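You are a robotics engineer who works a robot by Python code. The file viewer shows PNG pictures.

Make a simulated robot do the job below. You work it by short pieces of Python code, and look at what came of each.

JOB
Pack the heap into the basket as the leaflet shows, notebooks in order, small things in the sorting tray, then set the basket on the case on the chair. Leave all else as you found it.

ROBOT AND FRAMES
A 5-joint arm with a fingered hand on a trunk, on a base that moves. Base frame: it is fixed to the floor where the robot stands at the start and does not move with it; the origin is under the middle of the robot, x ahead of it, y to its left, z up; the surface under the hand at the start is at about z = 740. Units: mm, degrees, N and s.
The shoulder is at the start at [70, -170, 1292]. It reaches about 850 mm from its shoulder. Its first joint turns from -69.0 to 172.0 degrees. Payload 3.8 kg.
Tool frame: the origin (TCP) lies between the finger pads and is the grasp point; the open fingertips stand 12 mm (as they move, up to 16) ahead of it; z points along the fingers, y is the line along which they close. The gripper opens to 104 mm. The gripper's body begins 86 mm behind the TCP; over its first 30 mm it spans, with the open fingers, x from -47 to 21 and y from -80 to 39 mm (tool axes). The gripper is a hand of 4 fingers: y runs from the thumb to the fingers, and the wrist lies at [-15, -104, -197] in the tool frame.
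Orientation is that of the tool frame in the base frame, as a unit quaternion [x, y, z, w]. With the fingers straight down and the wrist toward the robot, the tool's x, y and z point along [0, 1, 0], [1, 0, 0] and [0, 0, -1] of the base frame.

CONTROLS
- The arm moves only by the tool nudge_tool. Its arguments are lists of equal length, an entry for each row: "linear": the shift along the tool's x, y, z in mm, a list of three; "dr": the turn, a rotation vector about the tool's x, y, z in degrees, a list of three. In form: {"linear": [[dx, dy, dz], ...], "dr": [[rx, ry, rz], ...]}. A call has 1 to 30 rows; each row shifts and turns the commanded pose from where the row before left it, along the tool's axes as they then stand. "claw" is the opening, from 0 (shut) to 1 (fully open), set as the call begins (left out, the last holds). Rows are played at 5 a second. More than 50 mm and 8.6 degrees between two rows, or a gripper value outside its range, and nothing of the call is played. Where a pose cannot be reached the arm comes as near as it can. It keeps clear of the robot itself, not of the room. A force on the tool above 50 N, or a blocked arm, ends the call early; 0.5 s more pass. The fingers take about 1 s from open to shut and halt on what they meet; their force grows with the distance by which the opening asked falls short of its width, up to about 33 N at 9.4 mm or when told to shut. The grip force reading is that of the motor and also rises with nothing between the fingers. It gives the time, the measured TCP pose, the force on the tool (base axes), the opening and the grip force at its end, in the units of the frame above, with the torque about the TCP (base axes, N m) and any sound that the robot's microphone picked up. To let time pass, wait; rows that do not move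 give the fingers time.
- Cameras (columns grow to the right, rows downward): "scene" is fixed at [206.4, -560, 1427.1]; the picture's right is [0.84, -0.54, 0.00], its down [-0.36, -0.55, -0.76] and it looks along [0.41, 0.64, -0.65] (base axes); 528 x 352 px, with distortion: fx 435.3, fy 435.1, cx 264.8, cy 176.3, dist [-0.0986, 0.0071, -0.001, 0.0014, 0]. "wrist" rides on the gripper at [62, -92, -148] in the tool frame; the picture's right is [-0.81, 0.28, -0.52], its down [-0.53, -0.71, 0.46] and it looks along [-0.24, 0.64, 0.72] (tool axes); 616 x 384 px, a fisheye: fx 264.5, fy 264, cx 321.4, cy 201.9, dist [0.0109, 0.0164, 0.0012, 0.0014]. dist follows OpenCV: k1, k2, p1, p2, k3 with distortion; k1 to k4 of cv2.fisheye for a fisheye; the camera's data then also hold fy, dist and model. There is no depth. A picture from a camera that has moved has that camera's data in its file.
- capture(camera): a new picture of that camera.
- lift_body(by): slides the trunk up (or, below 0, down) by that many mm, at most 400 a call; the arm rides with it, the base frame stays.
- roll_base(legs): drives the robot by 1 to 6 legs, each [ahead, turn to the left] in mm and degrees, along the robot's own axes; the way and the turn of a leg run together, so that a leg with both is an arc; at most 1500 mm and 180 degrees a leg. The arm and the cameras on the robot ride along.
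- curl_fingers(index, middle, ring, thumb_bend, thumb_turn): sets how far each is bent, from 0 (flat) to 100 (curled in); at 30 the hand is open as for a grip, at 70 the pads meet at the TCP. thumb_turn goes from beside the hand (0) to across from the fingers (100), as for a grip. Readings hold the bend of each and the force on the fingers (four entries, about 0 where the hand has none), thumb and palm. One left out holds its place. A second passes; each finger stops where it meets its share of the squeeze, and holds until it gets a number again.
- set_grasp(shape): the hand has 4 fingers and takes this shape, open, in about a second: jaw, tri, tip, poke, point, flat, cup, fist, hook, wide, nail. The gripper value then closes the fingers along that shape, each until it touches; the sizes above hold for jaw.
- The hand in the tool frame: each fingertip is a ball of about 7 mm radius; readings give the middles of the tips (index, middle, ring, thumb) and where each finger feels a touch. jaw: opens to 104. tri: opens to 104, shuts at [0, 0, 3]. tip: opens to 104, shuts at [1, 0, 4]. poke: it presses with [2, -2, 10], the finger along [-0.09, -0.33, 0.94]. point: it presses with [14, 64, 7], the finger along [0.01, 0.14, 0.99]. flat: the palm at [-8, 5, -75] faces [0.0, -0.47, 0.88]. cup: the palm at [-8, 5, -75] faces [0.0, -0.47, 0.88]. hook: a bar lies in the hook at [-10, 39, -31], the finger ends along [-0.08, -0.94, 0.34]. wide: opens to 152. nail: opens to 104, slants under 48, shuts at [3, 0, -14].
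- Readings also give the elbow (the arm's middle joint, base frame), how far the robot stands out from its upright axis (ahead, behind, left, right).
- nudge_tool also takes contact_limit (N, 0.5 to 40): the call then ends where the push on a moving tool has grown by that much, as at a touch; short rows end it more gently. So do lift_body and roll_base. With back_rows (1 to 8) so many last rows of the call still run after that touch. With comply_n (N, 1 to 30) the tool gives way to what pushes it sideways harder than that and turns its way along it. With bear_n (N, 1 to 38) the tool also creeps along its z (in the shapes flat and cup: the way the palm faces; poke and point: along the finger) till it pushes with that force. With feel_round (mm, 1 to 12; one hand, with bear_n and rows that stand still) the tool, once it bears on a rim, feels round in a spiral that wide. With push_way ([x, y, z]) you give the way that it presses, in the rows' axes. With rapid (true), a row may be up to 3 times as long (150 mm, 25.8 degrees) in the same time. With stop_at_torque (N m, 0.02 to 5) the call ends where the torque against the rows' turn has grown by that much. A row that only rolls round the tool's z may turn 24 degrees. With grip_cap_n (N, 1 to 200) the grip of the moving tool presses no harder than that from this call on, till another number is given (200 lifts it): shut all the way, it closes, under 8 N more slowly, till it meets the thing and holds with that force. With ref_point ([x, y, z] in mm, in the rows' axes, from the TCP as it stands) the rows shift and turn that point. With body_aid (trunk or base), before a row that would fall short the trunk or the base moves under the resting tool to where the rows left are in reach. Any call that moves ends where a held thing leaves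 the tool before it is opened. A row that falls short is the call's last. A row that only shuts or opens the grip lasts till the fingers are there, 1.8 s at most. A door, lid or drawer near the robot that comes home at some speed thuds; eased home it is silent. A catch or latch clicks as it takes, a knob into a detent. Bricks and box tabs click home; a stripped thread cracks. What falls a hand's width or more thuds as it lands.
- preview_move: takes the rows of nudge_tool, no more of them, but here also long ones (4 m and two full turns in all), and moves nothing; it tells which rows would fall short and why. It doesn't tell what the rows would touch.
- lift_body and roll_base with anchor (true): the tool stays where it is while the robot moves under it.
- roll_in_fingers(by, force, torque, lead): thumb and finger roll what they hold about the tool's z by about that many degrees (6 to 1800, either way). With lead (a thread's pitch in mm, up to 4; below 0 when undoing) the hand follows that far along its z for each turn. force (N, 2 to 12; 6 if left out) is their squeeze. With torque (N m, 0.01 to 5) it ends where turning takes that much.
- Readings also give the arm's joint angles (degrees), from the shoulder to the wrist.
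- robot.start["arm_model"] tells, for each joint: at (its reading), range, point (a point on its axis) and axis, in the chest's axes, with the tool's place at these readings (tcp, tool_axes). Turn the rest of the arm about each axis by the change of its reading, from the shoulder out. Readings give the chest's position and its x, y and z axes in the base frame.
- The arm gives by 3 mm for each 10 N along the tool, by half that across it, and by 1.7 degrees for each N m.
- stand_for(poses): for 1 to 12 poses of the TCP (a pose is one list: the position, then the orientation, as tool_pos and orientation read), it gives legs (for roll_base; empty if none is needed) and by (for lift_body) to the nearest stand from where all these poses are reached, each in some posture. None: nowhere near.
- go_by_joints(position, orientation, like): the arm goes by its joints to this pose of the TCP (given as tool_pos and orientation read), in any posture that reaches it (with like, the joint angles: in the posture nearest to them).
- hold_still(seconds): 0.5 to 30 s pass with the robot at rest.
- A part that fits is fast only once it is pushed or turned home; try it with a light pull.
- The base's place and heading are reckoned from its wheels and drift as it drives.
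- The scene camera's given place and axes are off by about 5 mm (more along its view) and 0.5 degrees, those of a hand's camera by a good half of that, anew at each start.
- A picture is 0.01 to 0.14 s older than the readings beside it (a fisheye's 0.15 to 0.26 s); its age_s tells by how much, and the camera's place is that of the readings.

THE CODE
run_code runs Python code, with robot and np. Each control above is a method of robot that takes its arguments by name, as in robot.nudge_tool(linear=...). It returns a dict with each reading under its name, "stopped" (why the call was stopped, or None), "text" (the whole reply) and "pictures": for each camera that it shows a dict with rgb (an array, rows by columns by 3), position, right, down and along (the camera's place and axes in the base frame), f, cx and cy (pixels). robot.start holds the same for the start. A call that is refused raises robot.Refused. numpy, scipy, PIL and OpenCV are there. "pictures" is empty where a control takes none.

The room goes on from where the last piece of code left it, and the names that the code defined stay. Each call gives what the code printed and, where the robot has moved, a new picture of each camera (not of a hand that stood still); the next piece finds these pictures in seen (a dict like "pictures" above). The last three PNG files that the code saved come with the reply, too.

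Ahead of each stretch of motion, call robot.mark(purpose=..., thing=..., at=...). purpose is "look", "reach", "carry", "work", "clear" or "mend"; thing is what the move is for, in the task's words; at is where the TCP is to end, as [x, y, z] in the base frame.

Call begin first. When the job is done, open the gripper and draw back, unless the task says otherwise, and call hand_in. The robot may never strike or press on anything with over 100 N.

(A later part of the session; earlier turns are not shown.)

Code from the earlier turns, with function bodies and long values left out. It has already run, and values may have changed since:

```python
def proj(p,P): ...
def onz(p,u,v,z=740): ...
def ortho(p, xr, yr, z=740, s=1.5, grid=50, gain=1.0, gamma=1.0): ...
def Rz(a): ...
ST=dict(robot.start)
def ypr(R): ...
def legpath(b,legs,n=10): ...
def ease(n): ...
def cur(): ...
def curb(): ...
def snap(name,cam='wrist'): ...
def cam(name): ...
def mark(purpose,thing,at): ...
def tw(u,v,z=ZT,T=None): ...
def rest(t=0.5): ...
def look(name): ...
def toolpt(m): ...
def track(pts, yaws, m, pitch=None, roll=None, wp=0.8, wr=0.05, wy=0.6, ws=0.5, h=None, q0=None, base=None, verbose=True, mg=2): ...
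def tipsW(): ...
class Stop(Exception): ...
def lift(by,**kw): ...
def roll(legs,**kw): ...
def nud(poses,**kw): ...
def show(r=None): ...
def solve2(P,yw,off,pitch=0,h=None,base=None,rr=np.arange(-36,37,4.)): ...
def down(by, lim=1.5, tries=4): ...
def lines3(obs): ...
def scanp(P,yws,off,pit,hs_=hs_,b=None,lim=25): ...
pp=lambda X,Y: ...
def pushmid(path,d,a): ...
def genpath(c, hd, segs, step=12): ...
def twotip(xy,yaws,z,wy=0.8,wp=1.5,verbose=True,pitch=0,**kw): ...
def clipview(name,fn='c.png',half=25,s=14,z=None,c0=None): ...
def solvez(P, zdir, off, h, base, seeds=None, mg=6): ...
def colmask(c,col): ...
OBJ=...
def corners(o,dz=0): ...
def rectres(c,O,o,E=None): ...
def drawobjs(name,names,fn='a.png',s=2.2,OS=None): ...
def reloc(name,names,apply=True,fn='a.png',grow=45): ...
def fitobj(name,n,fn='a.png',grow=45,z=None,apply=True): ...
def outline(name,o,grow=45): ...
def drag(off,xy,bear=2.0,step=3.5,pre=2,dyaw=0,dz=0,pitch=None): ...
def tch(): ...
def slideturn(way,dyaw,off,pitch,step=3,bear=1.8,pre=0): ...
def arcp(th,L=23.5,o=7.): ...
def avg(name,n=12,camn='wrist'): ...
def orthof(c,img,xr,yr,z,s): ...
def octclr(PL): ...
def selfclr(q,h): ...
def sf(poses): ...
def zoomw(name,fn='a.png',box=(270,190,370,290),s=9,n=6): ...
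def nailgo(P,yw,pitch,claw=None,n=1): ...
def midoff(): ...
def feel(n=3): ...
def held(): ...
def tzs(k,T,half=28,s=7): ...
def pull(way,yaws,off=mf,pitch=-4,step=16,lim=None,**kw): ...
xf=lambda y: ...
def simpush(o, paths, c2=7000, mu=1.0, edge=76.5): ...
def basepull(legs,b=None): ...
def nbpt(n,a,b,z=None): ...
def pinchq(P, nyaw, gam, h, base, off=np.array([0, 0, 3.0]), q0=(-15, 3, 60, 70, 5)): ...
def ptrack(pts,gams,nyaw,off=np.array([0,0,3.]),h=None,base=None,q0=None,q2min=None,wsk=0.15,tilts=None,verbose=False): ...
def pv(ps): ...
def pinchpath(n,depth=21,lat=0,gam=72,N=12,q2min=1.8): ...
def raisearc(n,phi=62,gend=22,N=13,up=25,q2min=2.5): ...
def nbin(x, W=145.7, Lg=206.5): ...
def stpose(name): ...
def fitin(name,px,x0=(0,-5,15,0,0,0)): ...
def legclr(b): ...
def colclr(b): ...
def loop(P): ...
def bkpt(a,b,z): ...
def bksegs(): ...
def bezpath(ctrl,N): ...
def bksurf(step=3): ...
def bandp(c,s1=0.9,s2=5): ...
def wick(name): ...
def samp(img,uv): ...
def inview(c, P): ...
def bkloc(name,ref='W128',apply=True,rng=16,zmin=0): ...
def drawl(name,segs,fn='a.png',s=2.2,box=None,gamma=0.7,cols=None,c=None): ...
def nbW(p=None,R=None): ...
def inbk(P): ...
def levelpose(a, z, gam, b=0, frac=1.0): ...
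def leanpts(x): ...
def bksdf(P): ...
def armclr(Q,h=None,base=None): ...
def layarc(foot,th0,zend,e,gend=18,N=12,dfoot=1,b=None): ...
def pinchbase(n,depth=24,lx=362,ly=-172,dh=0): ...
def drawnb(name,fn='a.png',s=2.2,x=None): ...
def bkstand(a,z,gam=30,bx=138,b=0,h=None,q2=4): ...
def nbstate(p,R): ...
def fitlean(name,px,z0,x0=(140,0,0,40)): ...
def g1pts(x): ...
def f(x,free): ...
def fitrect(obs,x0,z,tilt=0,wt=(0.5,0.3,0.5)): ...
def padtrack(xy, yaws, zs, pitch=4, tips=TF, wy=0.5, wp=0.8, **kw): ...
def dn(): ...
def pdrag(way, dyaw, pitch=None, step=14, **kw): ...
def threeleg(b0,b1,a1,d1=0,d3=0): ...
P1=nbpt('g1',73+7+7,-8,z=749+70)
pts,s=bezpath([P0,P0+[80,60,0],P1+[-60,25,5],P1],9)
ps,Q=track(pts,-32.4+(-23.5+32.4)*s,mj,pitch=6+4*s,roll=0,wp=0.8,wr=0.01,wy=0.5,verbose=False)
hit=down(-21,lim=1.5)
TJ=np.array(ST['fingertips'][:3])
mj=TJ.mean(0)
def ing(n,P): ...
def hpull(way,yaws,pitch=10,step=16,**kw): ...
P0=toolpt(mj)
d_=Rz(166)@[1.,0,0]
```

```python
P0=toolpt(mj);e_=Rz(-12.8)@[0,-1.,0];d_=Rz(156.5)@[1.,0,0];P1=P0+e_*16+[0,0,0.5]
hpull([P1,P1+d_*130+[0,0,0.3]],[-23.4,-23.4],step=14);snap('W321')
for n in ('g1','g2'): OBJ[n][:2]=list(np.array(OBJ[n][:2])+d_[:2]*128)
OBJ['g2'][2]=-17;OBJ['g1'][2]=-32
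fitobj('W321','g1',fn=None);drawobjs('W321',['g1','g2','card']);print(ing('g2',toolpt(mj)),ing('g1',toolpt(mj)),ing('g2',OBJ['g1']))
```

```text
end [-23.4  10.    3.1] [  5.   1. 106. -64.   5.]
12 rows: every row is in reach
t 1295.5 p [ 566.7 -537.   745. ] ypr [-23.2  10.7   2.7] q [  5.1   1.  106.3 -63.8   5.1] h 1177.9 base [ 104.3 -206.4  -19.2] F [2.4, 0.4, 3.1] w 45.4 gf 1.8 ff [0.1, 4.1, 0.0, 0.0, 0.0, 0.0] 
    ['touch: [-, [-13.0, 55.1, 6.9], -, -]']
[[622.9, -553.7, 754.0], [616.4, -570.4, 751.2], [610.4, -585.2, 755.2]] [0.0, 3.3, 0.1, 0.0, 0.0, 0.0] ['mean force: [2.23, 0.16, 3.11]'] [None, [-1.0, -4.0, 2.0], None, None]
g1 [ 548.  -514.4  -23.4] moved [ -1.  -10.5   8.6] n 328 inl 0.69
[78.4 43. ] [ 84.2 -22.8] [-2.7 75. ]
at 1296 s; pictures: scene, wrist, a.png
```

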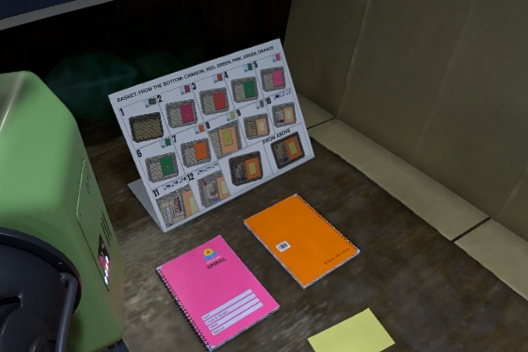

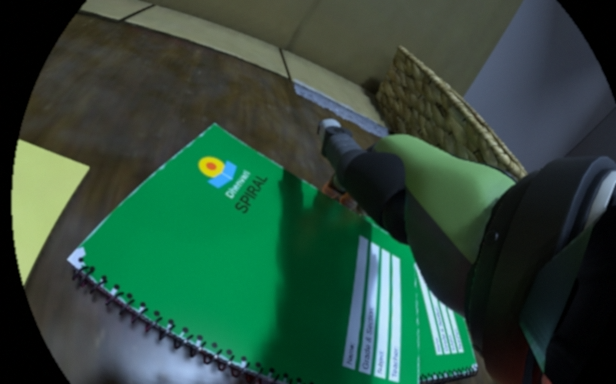

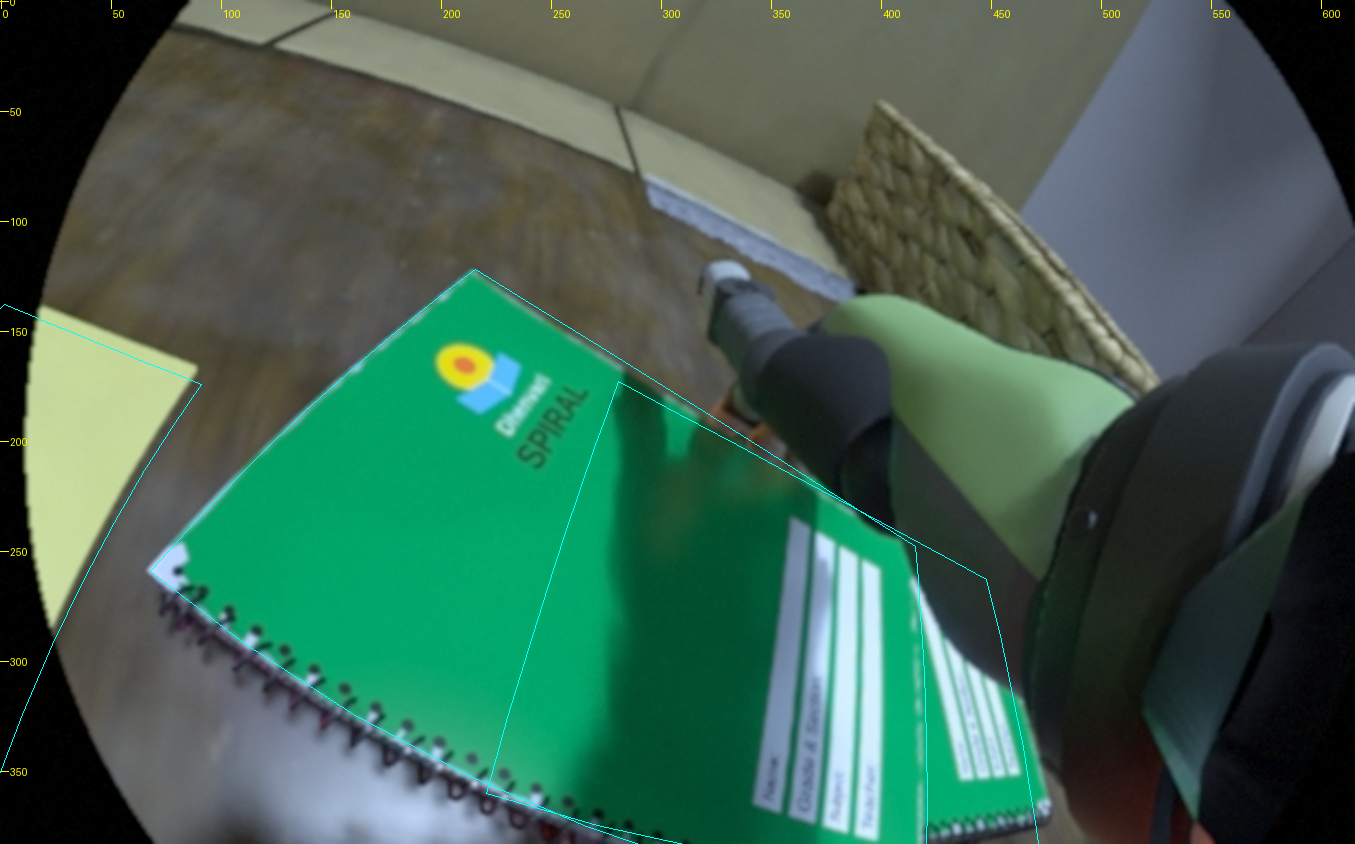

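```python
c=cam('W321')
for px in [(476,364),(421,375),(462,335),(451,315)]: print(onz(c,*px,749.3).round(1))
ortho(c,(400,680),(-760,-360),z=749.3,s=3,grid=20,gamma=0.7).save('a.png')
print([tw(u,v).round() for u,v in ((0,0),(0,119),(192,119))])
```

```text
[ 454.2 -686.8  749.3]
[ 464.5 -602.   749.3]
[ 485.9 -678.4  749.3]
[ 507.5 -670.9  749.3]
[array([ 289., -727.,  751.]), array([ 394., -672.,  751.]), array([ 483., -843.,  751.])]
at 1296 s; pictures: a.png
```

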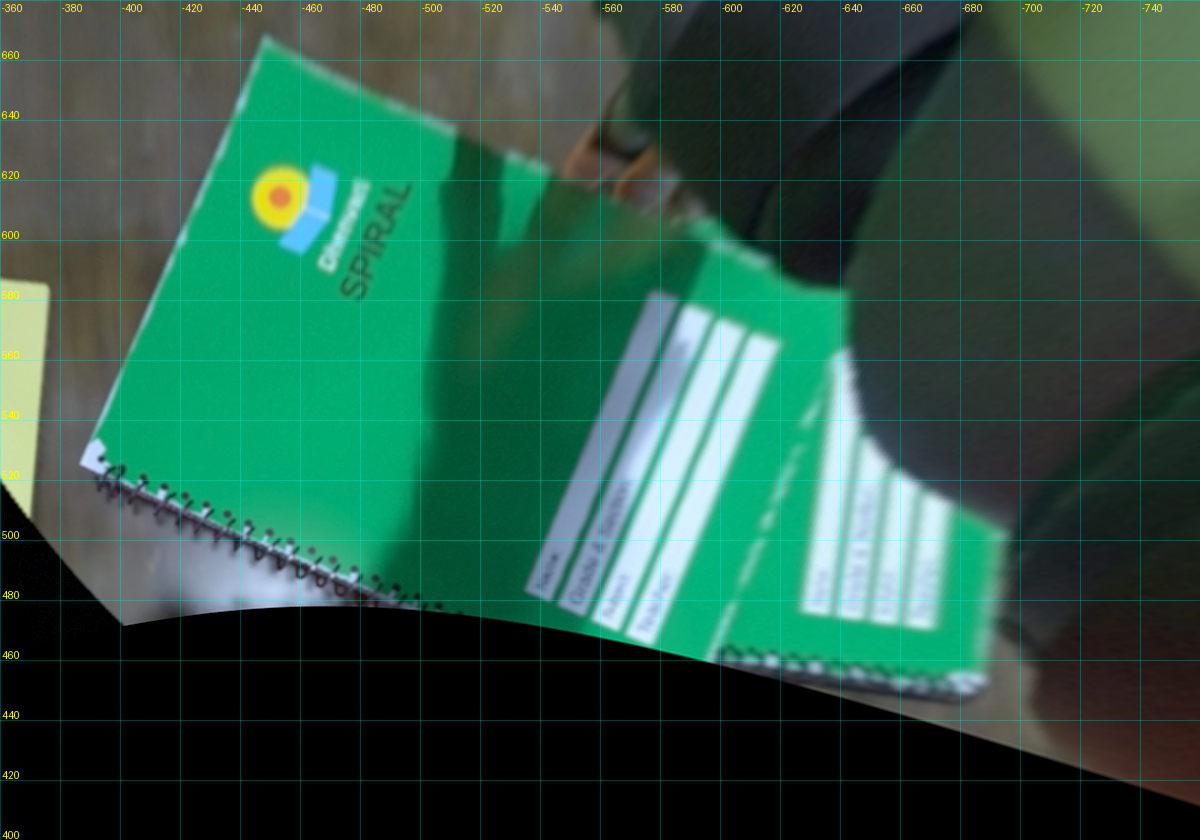

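```python
OBJ['g2'][:3]=[538.9,-595.4,-7.5]
ortho(cam('W318'),(330,560),(-900,-620),z=771,s=4,grid=20,gamma=0.7).save('a.png')
print(tw(0,119,771),tw(192,119,771))
def simpair(fp,mu=0.3,c2=10800,lat=41):
    o=OBJ['g2'];cp=np.array(o[:2])+(Rz(o[2])@[0,lat,0])[:2];out=[]
    for k in range(2,len(fp)+1,max(1,len(fp)//8)):
        x=simpush([cp[0],cp[1],o[2]],fp[:k,None,:],c2=c2,mu=mu,edge=77.5);R=Rz(x[2])[:2,:2];g=x[:2]-R@[0,lat]
        out.append(np.r_[fp[k-1],g,x[2],g+R@[-73,-103.25],g+R@[73,-103.25],(R.T@(fp[k-1]-g))[1]])
    return np.round(out)
for l0,dr_ in ((-5,150),(5,150),(10,153)):
    S_=nbpt('g2',79,l0)[:2];fp=S_+np.outer(np.arange(0,130,2),(Rz(dr_)@[1.,0,0])[:2]);print(l0,dr_);print(simpair(fp))
```

```text
[ 394.4 -672.4  771. ] [ 482.7 -842.8  771. ]
-5 150
[[ 615. -610.  539. -595.   -8.  453. -688.  597. -707.   -4.]
 [ 601. -602.  525. -589.   -9.  436. -680.  580. -703.   -0.]
 [ 587. -594.  510. -582.  -10.  420. -671.  564. -697.    3.]
 [ 573. -586.  496. -575.  -11.  404. -662.  547. -691.    5.]
 [ 559. -578.  482. -568.  -12.  389. -653.  531. -684.    7.]
 [ 546. -570.  468. -560.  -13.  373. -644.  515. -677.    8.]
 [ 532. -562.  454. -552.  -14.  358. -635.  500. -670.   10.]
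 [ 518. -554.  440. -544.  -15.  343. -625.  485. -662.   10.]]
5 150
[[ 616. -600.  539. -595.   -8.  453. -688.  597. -707.    6.]
 [ 602. -592.  524. -589.   -8.  437. -680.  582. -702.    9.]
 [ 588. -584.  510. -582.   -9.  422. -673.  566. -696.   11.]
 [ 575. -576.  496. -576.  -10.  407. -665.  551. -690.   13.]
 [ 561. -568.  482. -569.  -10.  392. -658.  536. -683.   14.]
 [ 547. -560.  468. -562.  -10.  378. -650.  521. -676.   16.]
 [ 533. -552.  454. -554.  -10.  363. -643.  507. -669.   17.]
 [ 519. -544.  440. -547.  -10.  349. -636.  493. -662.   18.]]
10 153
[[ 617. -595.  539. -595.   -8.  453. -688.  597. -707.   11.]
 [ 602. -588.  524. -589.   -8.  437. -681.  582. -701.   12.]
 [ 588. -580.  510. -582.   -9.  422. -673.  566. -695.   13.]
 [ 574. -573.  495. -575.   -9.  407. -666.  551. -689.   14.]
 [ 560. -566.  481. -569.   -9.  392. -659.  536. -682.   15.]
 [ 545. -559.  466. -562.   -9.  377. -651.  522. -675.   16.]
 [ 531. -551.  452. -555.  -10.  363. -644.  507. -669.   16.]
 [ 517. -544.  438. -547.  -10.  348. -637.  492. -662.   17.]]
at 1296 s; pictures: a.png
```

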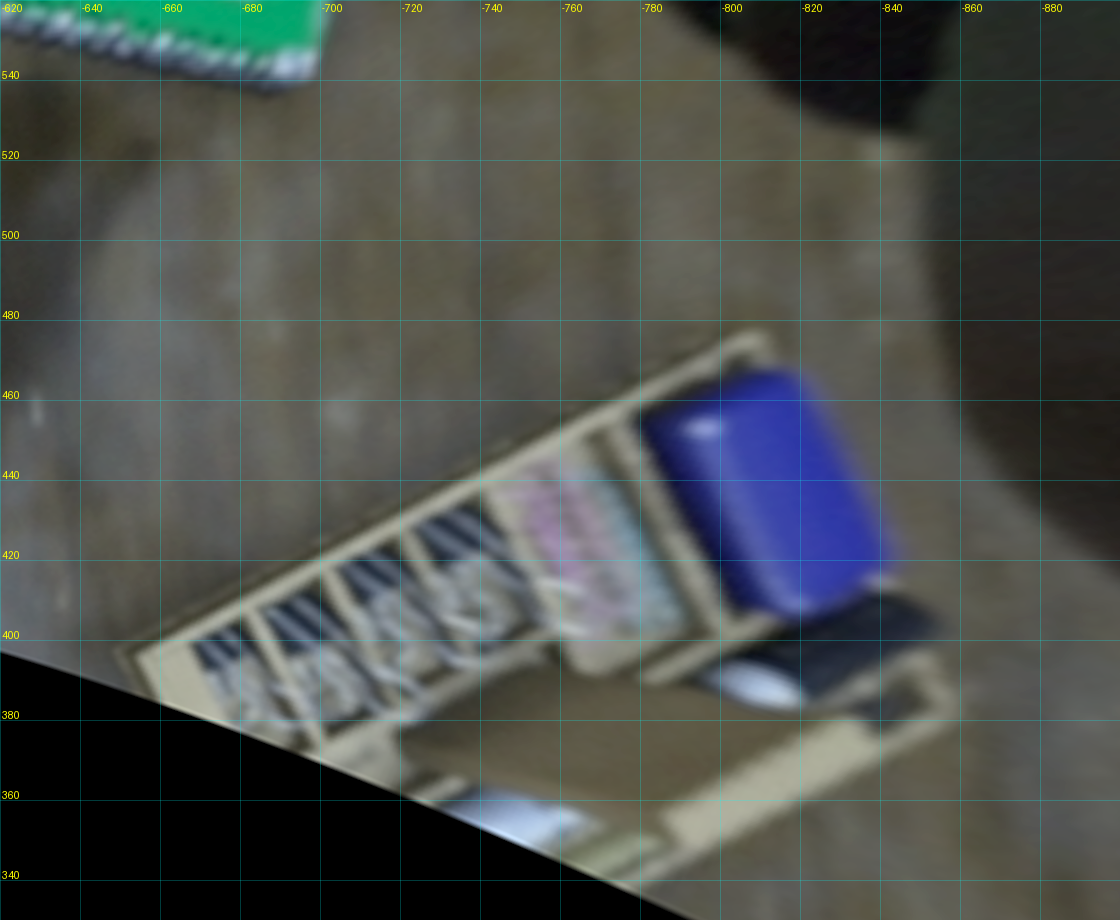

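```python
c=cam('W318');u1=proj(c,np.array([397,-653.5,771.]));u2=proj(c,np.array([478.5,-811,771.]))
for z in (751,755,759): A_,B_=onz(c,*u1,z),onz(c,*u2,z);print(z,A_.round(),B_.round(),np.linalg.norm(A_-B_).round(1),np.degrees(np.arctan2(*(B_-A_)[1::-1])).round(1))
```

```text
751 [ 393. -669.  751.] [ 483. -842.  751.] 195.3 -62.6
755 [ 394. -666.  755.] [ 482. -836.  755.] 191.7 -62.6
759 [ 395. -663.  759.] [ 481. -830.  759.] 188.1 -62.6
at 1296 s; pictures: none, as the robot has not moved
```

```python
mm_=TJ[1];mj=mm_.copy();P0=toolpt(mj);print(P0)
Pa=nbpt('g2',85,25,z=749.5);Pb_=nbpt('g2',83,-26,z=748.4);d_=Rz(149)@[1.,0,0]
hpull([Pa,Pb_,Pb_+d_*80],[-21,-15,-17],step=14);snap('W322')
OBJ['g2'][:3]=[478,-565,-14];OBJ['g1'][:3]=[497,-486,-30];fitobj('W322','g1',fn=None)
ortho(cam('W322'),(340,640),(-740,-320),z=749.3,s=3,grid=20,gamma=0.7).save('b.png');drawobjs('W322',['g1','g2','card'])
```

```text
[ 616.9 -567.3  752.6]
end [-17.1  10.   -7.9] [ -4.   8. 116. -65.  -0.]
12 rows: every row is in reach
t 1298.9 p [ 496.1 -563.4  740.2] ypr [-17.    9.8  -8. ] q [ -4.    7.6 115.7 -64.7  -0.2] h 1177.9 base [ 104.6 -206.8  -19.2] F [1.6, -0.1, 1.7] w 46.8 gf 1.2 ff [1.1, 1.2, 0.0, 0.0, 0.0, 0.0] 
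    ['touch: [[4.2, 53.1, 0.7], [-7.2, 62.9, 10.6], -, -]']
[[553.5, -575.7, 746.2], [547.6, -592.9, 746.7], [543.1, -606.6, 753.6]] [0.4, 2.5, 0.0, 0.0, 0.1, 0.1] ['mean force: [1.41, 0.14, 1.67]'] [[1.0, -6.0, 0.0], [5.0, 2.0, 6.0], None, None]
g1 [ 499.5 -482.1  -31.6] moved [ 2.5  3.9 -1.6] n 295 inl 0.89
at 1299 s; pictures: scene, wrist, b.png, a.png
```

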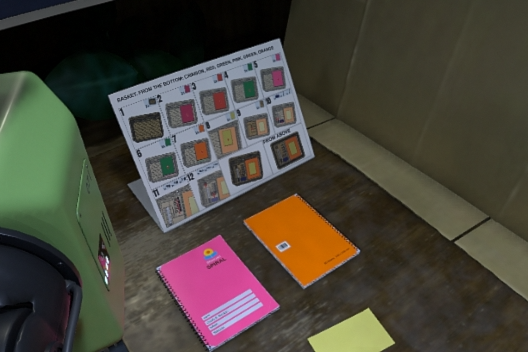

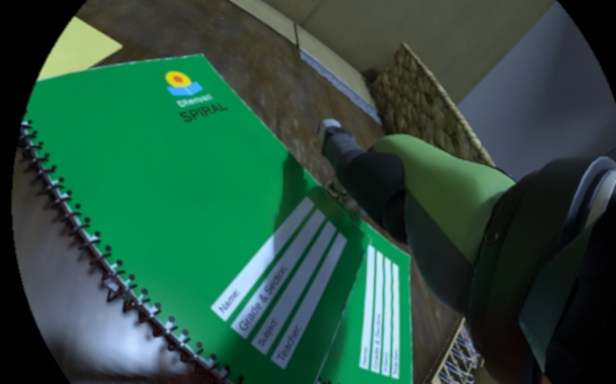

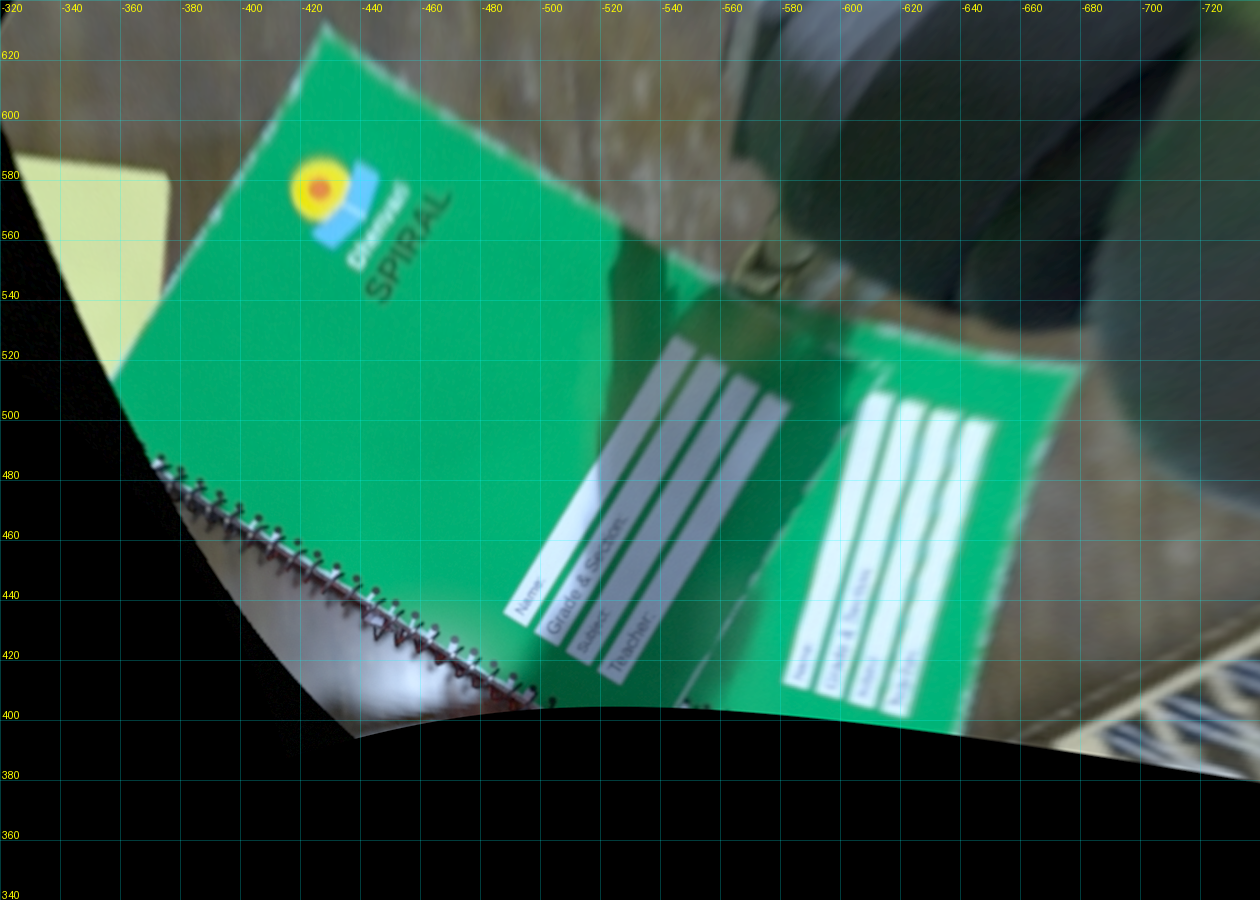

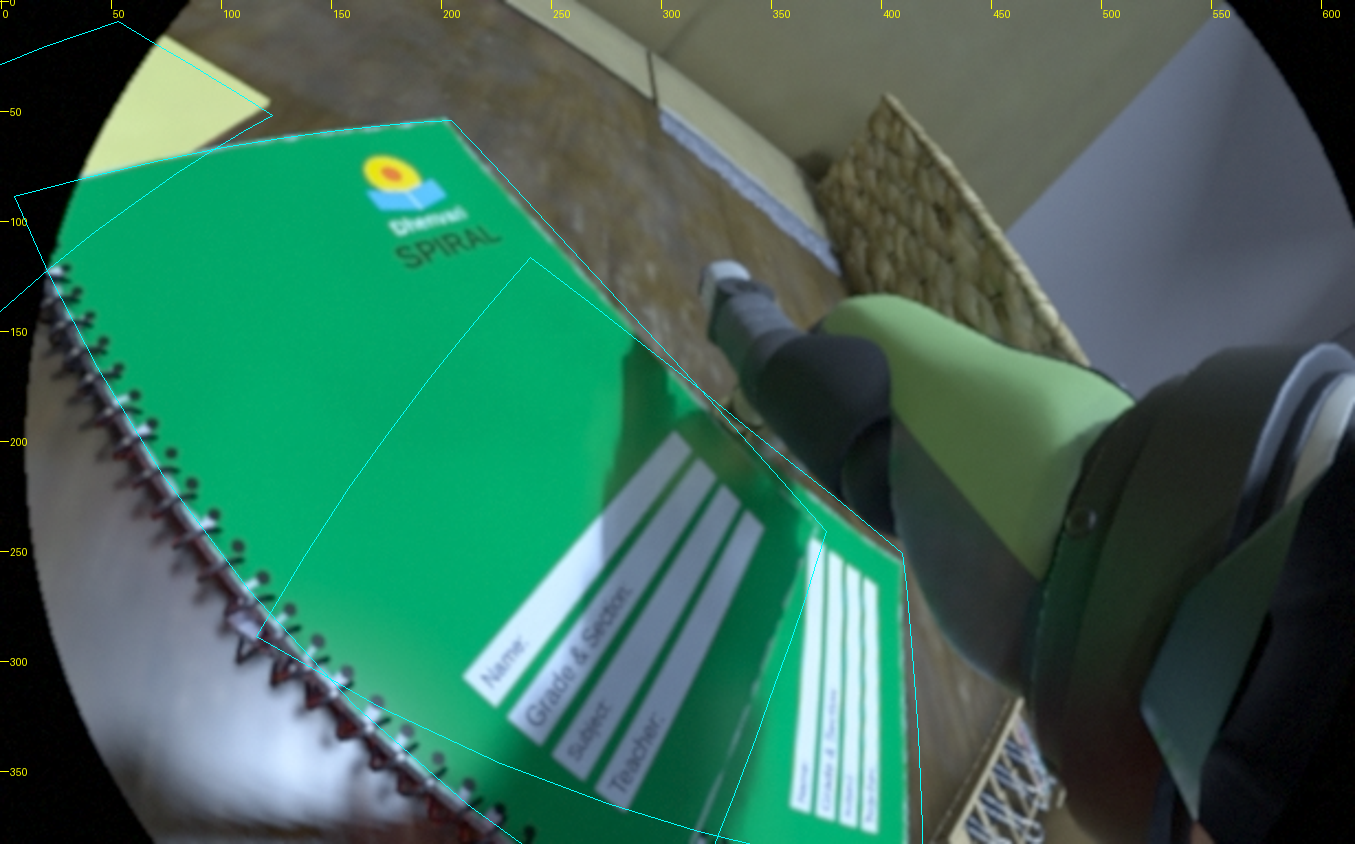

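```python
OBJ['g2'][:3]=[476.3,-560.5,-16.5]
Pa=nbpt('g2',85,0,z=752);Pb_=nbpt('g2',86,38,z=753)
hpull([Pa,Pb_],[-17,-19],step=16)
L=[[-268,11.2]];print(legpath(curb(),L)[-1])
roll(L,anchor=True);look('W323');print(np.round(tipsW(),1));reloc('W323',['g1'],apply=False)
```

```text
end [-19.    9.9  -1.1] [ -2.   1. 116. -66.   0.]
5 rows: every row is in reach
t 1300.9 p [ 518.6 -521.5  745.4] ypr [-19.1   9.6  -1. ] q [ -2.1   1.1 115.5 -66.7   0.2] h 1177.8 base [ 104.4 -206.7  -19.2] F [-0.6, 0.4, 0.3] w 46.7 gf 0.0 ff [0.1, 0.0, 0.1, 0.0, 0.1, 0.0] 
[[571.7, -533.1, 750.5], [570.2, -551.0, 752.2], [565.2, -567.1, 755.9]] [0.1, 0.0, 0.0, 0.1, 0.0, 0.0] ['mean force: [0.09, 0.21, 0.15]'] [[0.0, -0.0, -1.0], [3.0, 2.0, 8.0], None, None]
[-155.7 -143.9   -8. ]
t 1303.8 p [ 517.4 -520.5  745.7] ypr [-19.3   9.4  -1.1] q [  8.    4.2 103.4 -65.2   4.2] h 1178.0 base [  32.9 -183.5  -16.1] F [0.3, -1.4, -0.2] w 46.8 gf 0.0 ff [0.0, 0.0, 0.0, 0.0, 0.0, 0.0] 
    ['cut short: leg 1']
[[ 570.4 -532.8  750.4]
 [ 568.9 -550.7  752.2]
 [ 563.8 -566.7  755.9]
 [ 575.5 -498.   800.5]]
reloc shift [1.9 0.3 0.1] at [ 494.6 -412.6] inliers {'g1': 267} 0.82
at 1304 s; pictures: scene, wrist, a.png
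```

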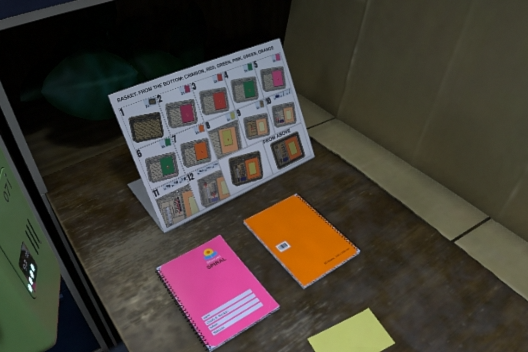

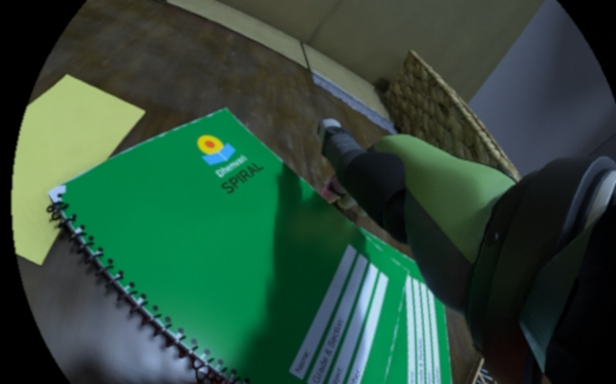

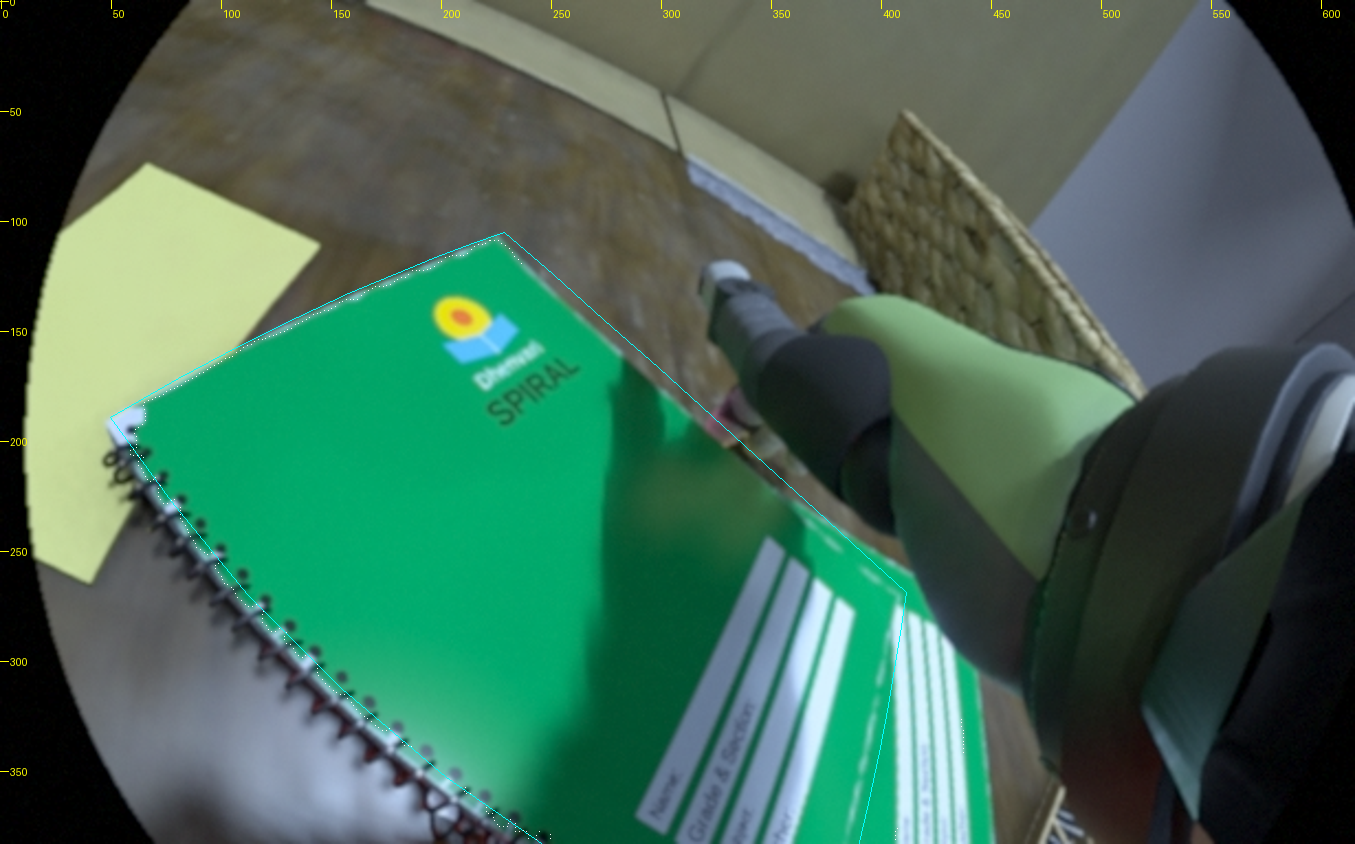

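```python
print(ST['fingertips'],ST['bend']);T=tipsW();print([ing('g2',t).round(1) for t in T[:3]])
def simpair2(paths,mu=0.3,c2=10800,lat=41):
    o=OBJ['g2'];cp=np.array(o[:2])+(Rz(o[2])@[0,lat,0])[:2];rel=ing('g2',OBJ['g1']);out=[]
    for k in np.linspace(2,len(paths),6).astype(int):
        x=simpush([cp[0],cp[1],o[2]],paths[:k],c2=c2,mu=mu,edge=78.5);R=Rz(x[2])[:2,:2];g=x[:2]-R@[0,lat]
        out.append(np.r_[g,x[2],g[0]-xf(g[1]),g+R@[73,-103.25],g+R@rel,(R.T@(paths[k-1][0]-g))[1]])
    return np.round(out)
b=curb();Pl=(T[:2]-[b[0],b[1],0])@Rz(b[2])
for legs in ([[-185,0]],[[-185,-1.5]],[[-185,1.5]]):
    B=legpath(b,legs,n=90);print(legs,B[-1].round());print(simpair2(np.array([(Pl@Rz(bb[2]).T)[:,:2]+bb[:2] for bb in B])))
```

```text
[[6.4, 54.2, 3.9], [-11.0, 58.9, 3.3], [-27.9, 60.0, 0.0], [39.9, 55.8, -47.3]] [34.0, 30.0, 30.0, 34.0, 23.0]
[array([82.4, 53.3]), array([86. , 35.7]), array([85.7, 18.9])]
[[-185, 0]] [-144. -132.  -16.]
[[ 476. -560.  -16.  240.  517. -680.  499. -482.   53.]
 [ 445. -553.  -15.  209.  489. -672.  466. -474.   53.]
 [ 411. -546.  -13.  175.  459. -663.  429. -466.   53.]
 [ 377. -539.  -11.  142.  429. -654.  392. -459.   53.]
 [ 343. -532.   -8.  109.  400. -645.  355. -451.   52.]
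 [ 310. -526.   -5.   76.  373. -636.  317. -445.   52.]]
[[-185, -1.5]] [-144. -130.  -18.]
[[ 476. -560.  -16.  240.  517. -680.  499. -482.   53.]
 [ 443. -555.  -16.  207.  485. -674.  465. -476.   53.]
 [ 406. -548.  -15.  171.  450. -667.  427. -469.   53.]
 [ 370. -542.  -14.  135.  416. -660.  389. -463.   53.]
 [ 333. -536.  -12.   99.  383. -652.  351. -456.   53.]
 [ 297. -530.  -10.   63.  350. -645.  312. -450.   52.]]
[[-185, 1.5]] [-145. -134.  -15.]
[[ 476. -560.  -16.  240.  517. -680.  499. -482.   53.]
 [ 447. -552.  -14.  212.  493. -670.  468. -473.   53.]
 [ 415. -543.  -11.  180.  467. -659.  432. -463.   53.]
 [ 384. -535.   -8.  149.  441. -648.  395. -454.   53.]
 [ 353. -528.   -4.  119.  418. -637.  359. -446.   52.]
 [ 320. -519.   -2.   87.  390. -625.  323. -437.   52.]]
at 1304 s; pictures: none, as the robot has not moved
```

```python
hit=down(-5,lim=1.2);print(hit,np.round(tipsW()[:3],1),ST['finger forces'])
roll([[-95,0]],contact_limit=10);look('W324');print(np.round(tipsW()[:3],1),ST['finger forces'],[l for l in ST['text'].split('\n') if l.startswith(('mean'))])
OBJ['g2'][:3]=[394,-542.5,-12];OBJ['g1'][:3]=[410,-462,-27];fitobj('W324','g1',fn=None);drawobjs('W324',['g1','g2','card'])
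ortho(cam('W324'),(260,560),(-740,-320),z=749.3,s=3,grid=20,gamma=0.7).save('b.png')
```

```text
t 1305.5 p [ 515.7 -520.2  740.3] ypr [-19.3   9.6  -1.2] q [  8.    4.3 103.6 -65.2   4.2] h 1173.7 base [  34.8 -185.   -16.2] F [0.8, 0.4, 1.7] w 47.2 gf 0.8 ff [1.3, 0.1, 0.0, 0.0, 0.0, 0.1] STOP the force on the tool changed by as much as was asked; the commanded pose is now the measured one
    ['touch: [[6.2, 50.5, 9.8], -, -, -]']
True [[ 567.  -532.1  744.3]
 [ 567.8 -550.   746.4]
 [ 562.2 -566.1  750.9]] [1.3, 0.1, 0.0, 0.0, 0.0, 0.1]
t 1308.1 p [ 425.2 -492.6  740.9] ypr [-19.3   9.5  -1.2] q [  8.1   4.3 103.5 -65.3   4.2] h 1172.1 base [ -59.1 -156.   -16. ] F [1.5, 0.0, 0.7] w 46.7 gf 1.3 ff [1.9, 0.0, 0.0, 0.0, 0.0, 0.0] 
    ['touch: [[6.4, 50.2, 4.0], -, -, -]']
[[ 478.3 -504.4  745.9]
 [ 476.8 -522.6  747.3]
 [ 472.1 -538.5  751.7]] [2.0, 0.1, 0.1, 0.1, 0.0, 0.0] ['mean force: [1.68, -0.29, 0.85]']
g1 [ 410.4 -454.6  -32.3] moved [ 0.4  7.4 -5.3] n 257 inl 0.84
at 1309 s; pictures: scene, wrist, a.png, b.png
```

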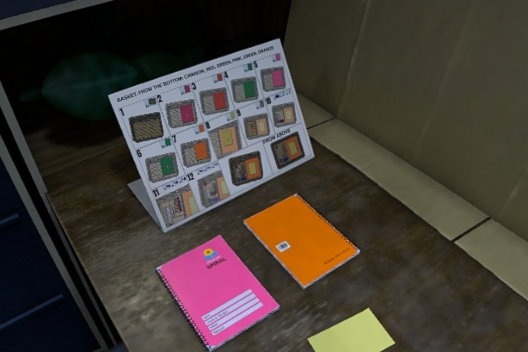

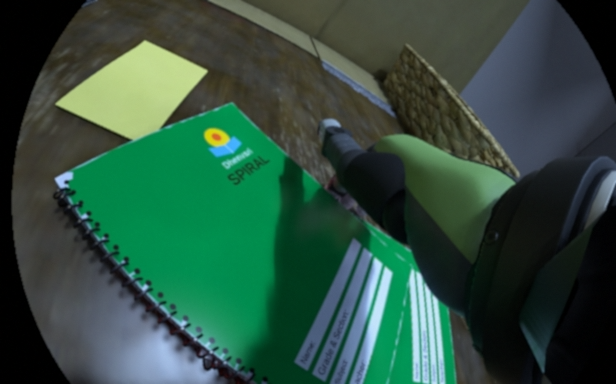

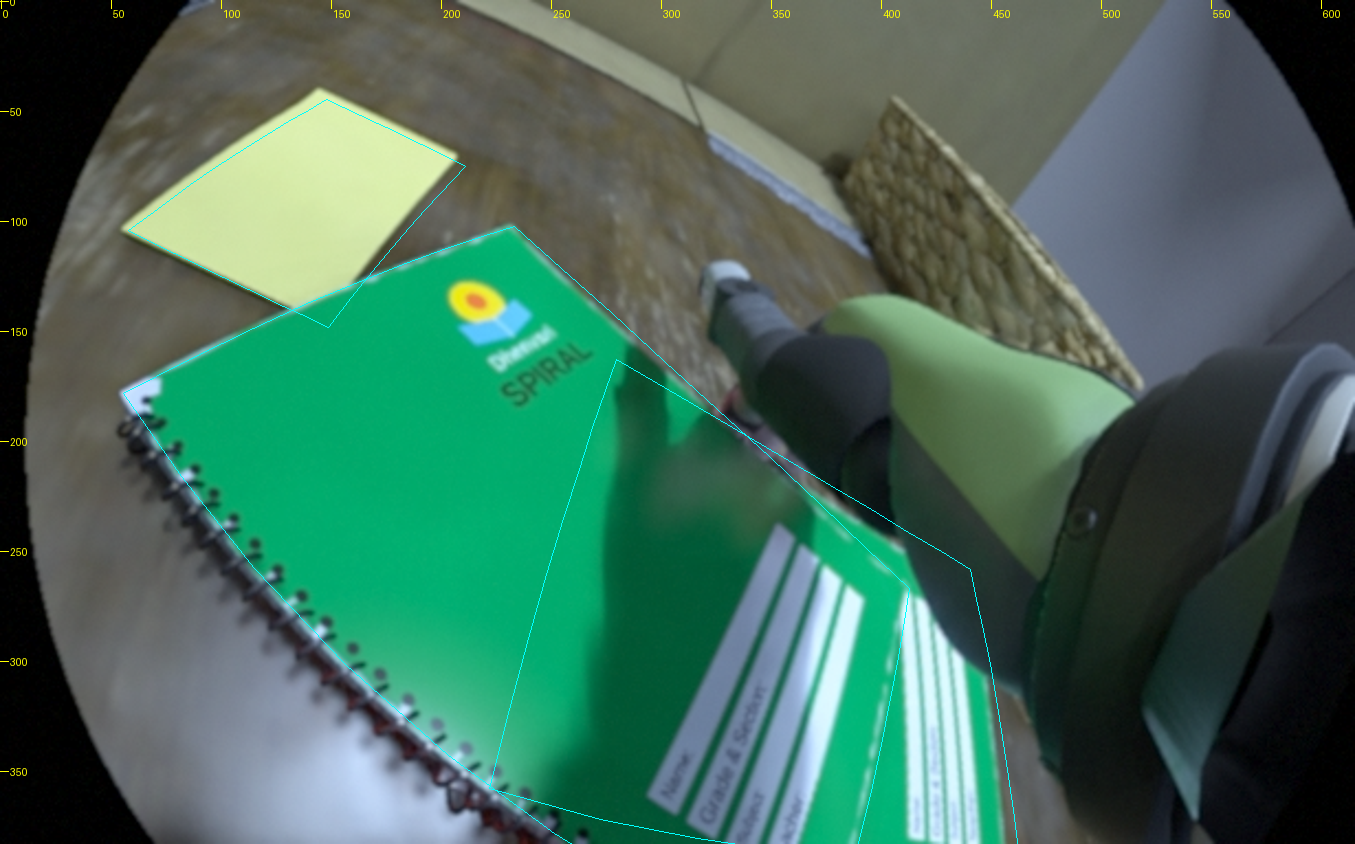

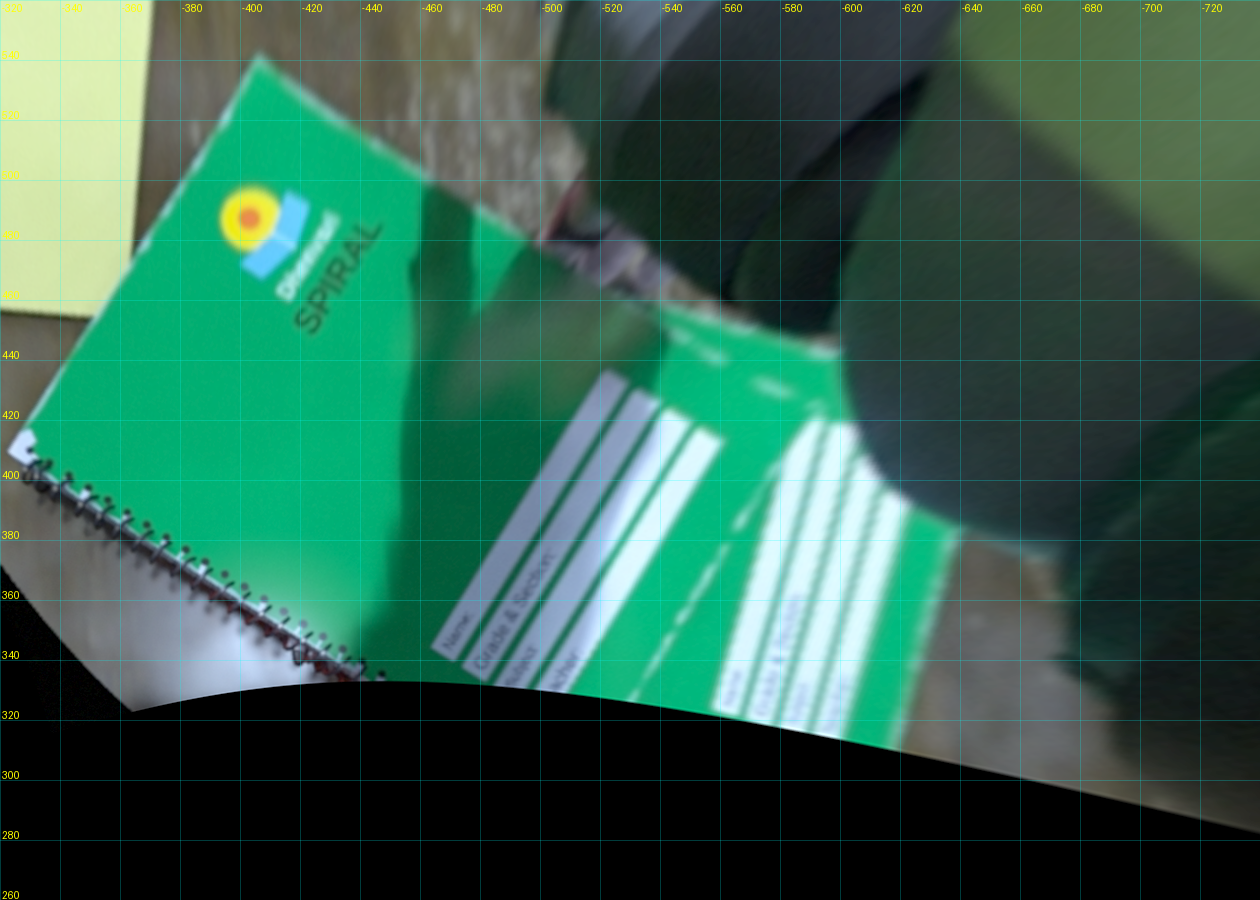

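```python
OBJ['g2'][:3]=[387.3,-533,-16.5];b0=curb()
roll([[-88,0]],contact_limit=10);look('W325');print(np.round(tipsW()[:3],1),ST['finger forces'],[l for l in ST['text'].split('\n') if l.startswith(('mean'))])
d_=(curb()-b0)[:2]
for n in ('g1','g2'): OBJ[n][:2]=list(np.array(OBJ[n][:2])+d_)
fitobj('W325','g1',fn=None);drawobjs('W325',['g1','g2','card','pink'])
im=ortho(cam('W325'),(160,480),(-700,-220),z=749.3,s=2.8,grid=20,gamma=0.7);im.save('b.png')
```

```text
t 1311.7 p [ 340.  -466.5  740. ] ypr [-19.3   9.5  -1.2] q [  8.1   4.3 103.6 -65.3   4.2] h 1173.0 base [-143.5 -132.3  -16. ] F [-0.5, 0.8, 0.8] w 45.5 gf 0.4 ff [0.0, 0.5, 0.0, 0.0, 0.0, 0.0] 
    ['touch: [-, [-6.1, 62.0, 11.3], -, -]']
[[ 397.3 -480.2  747.3]
 [ 391.4 -496.6  746.6]
 [ 386.7 -512.5  751.1]] [0.0, 0.9, 0.1, 0.0, 0.0, 0.1] ['mean force: [-0.08, -0.03, 1.0]']
g1 [ 319.7 -436.8  -26.1] moved [-6.4 -6.1  6.2] n 262 inl 0.71
at 1312 s; pictures: scene, wrist, a.png, b.png
```

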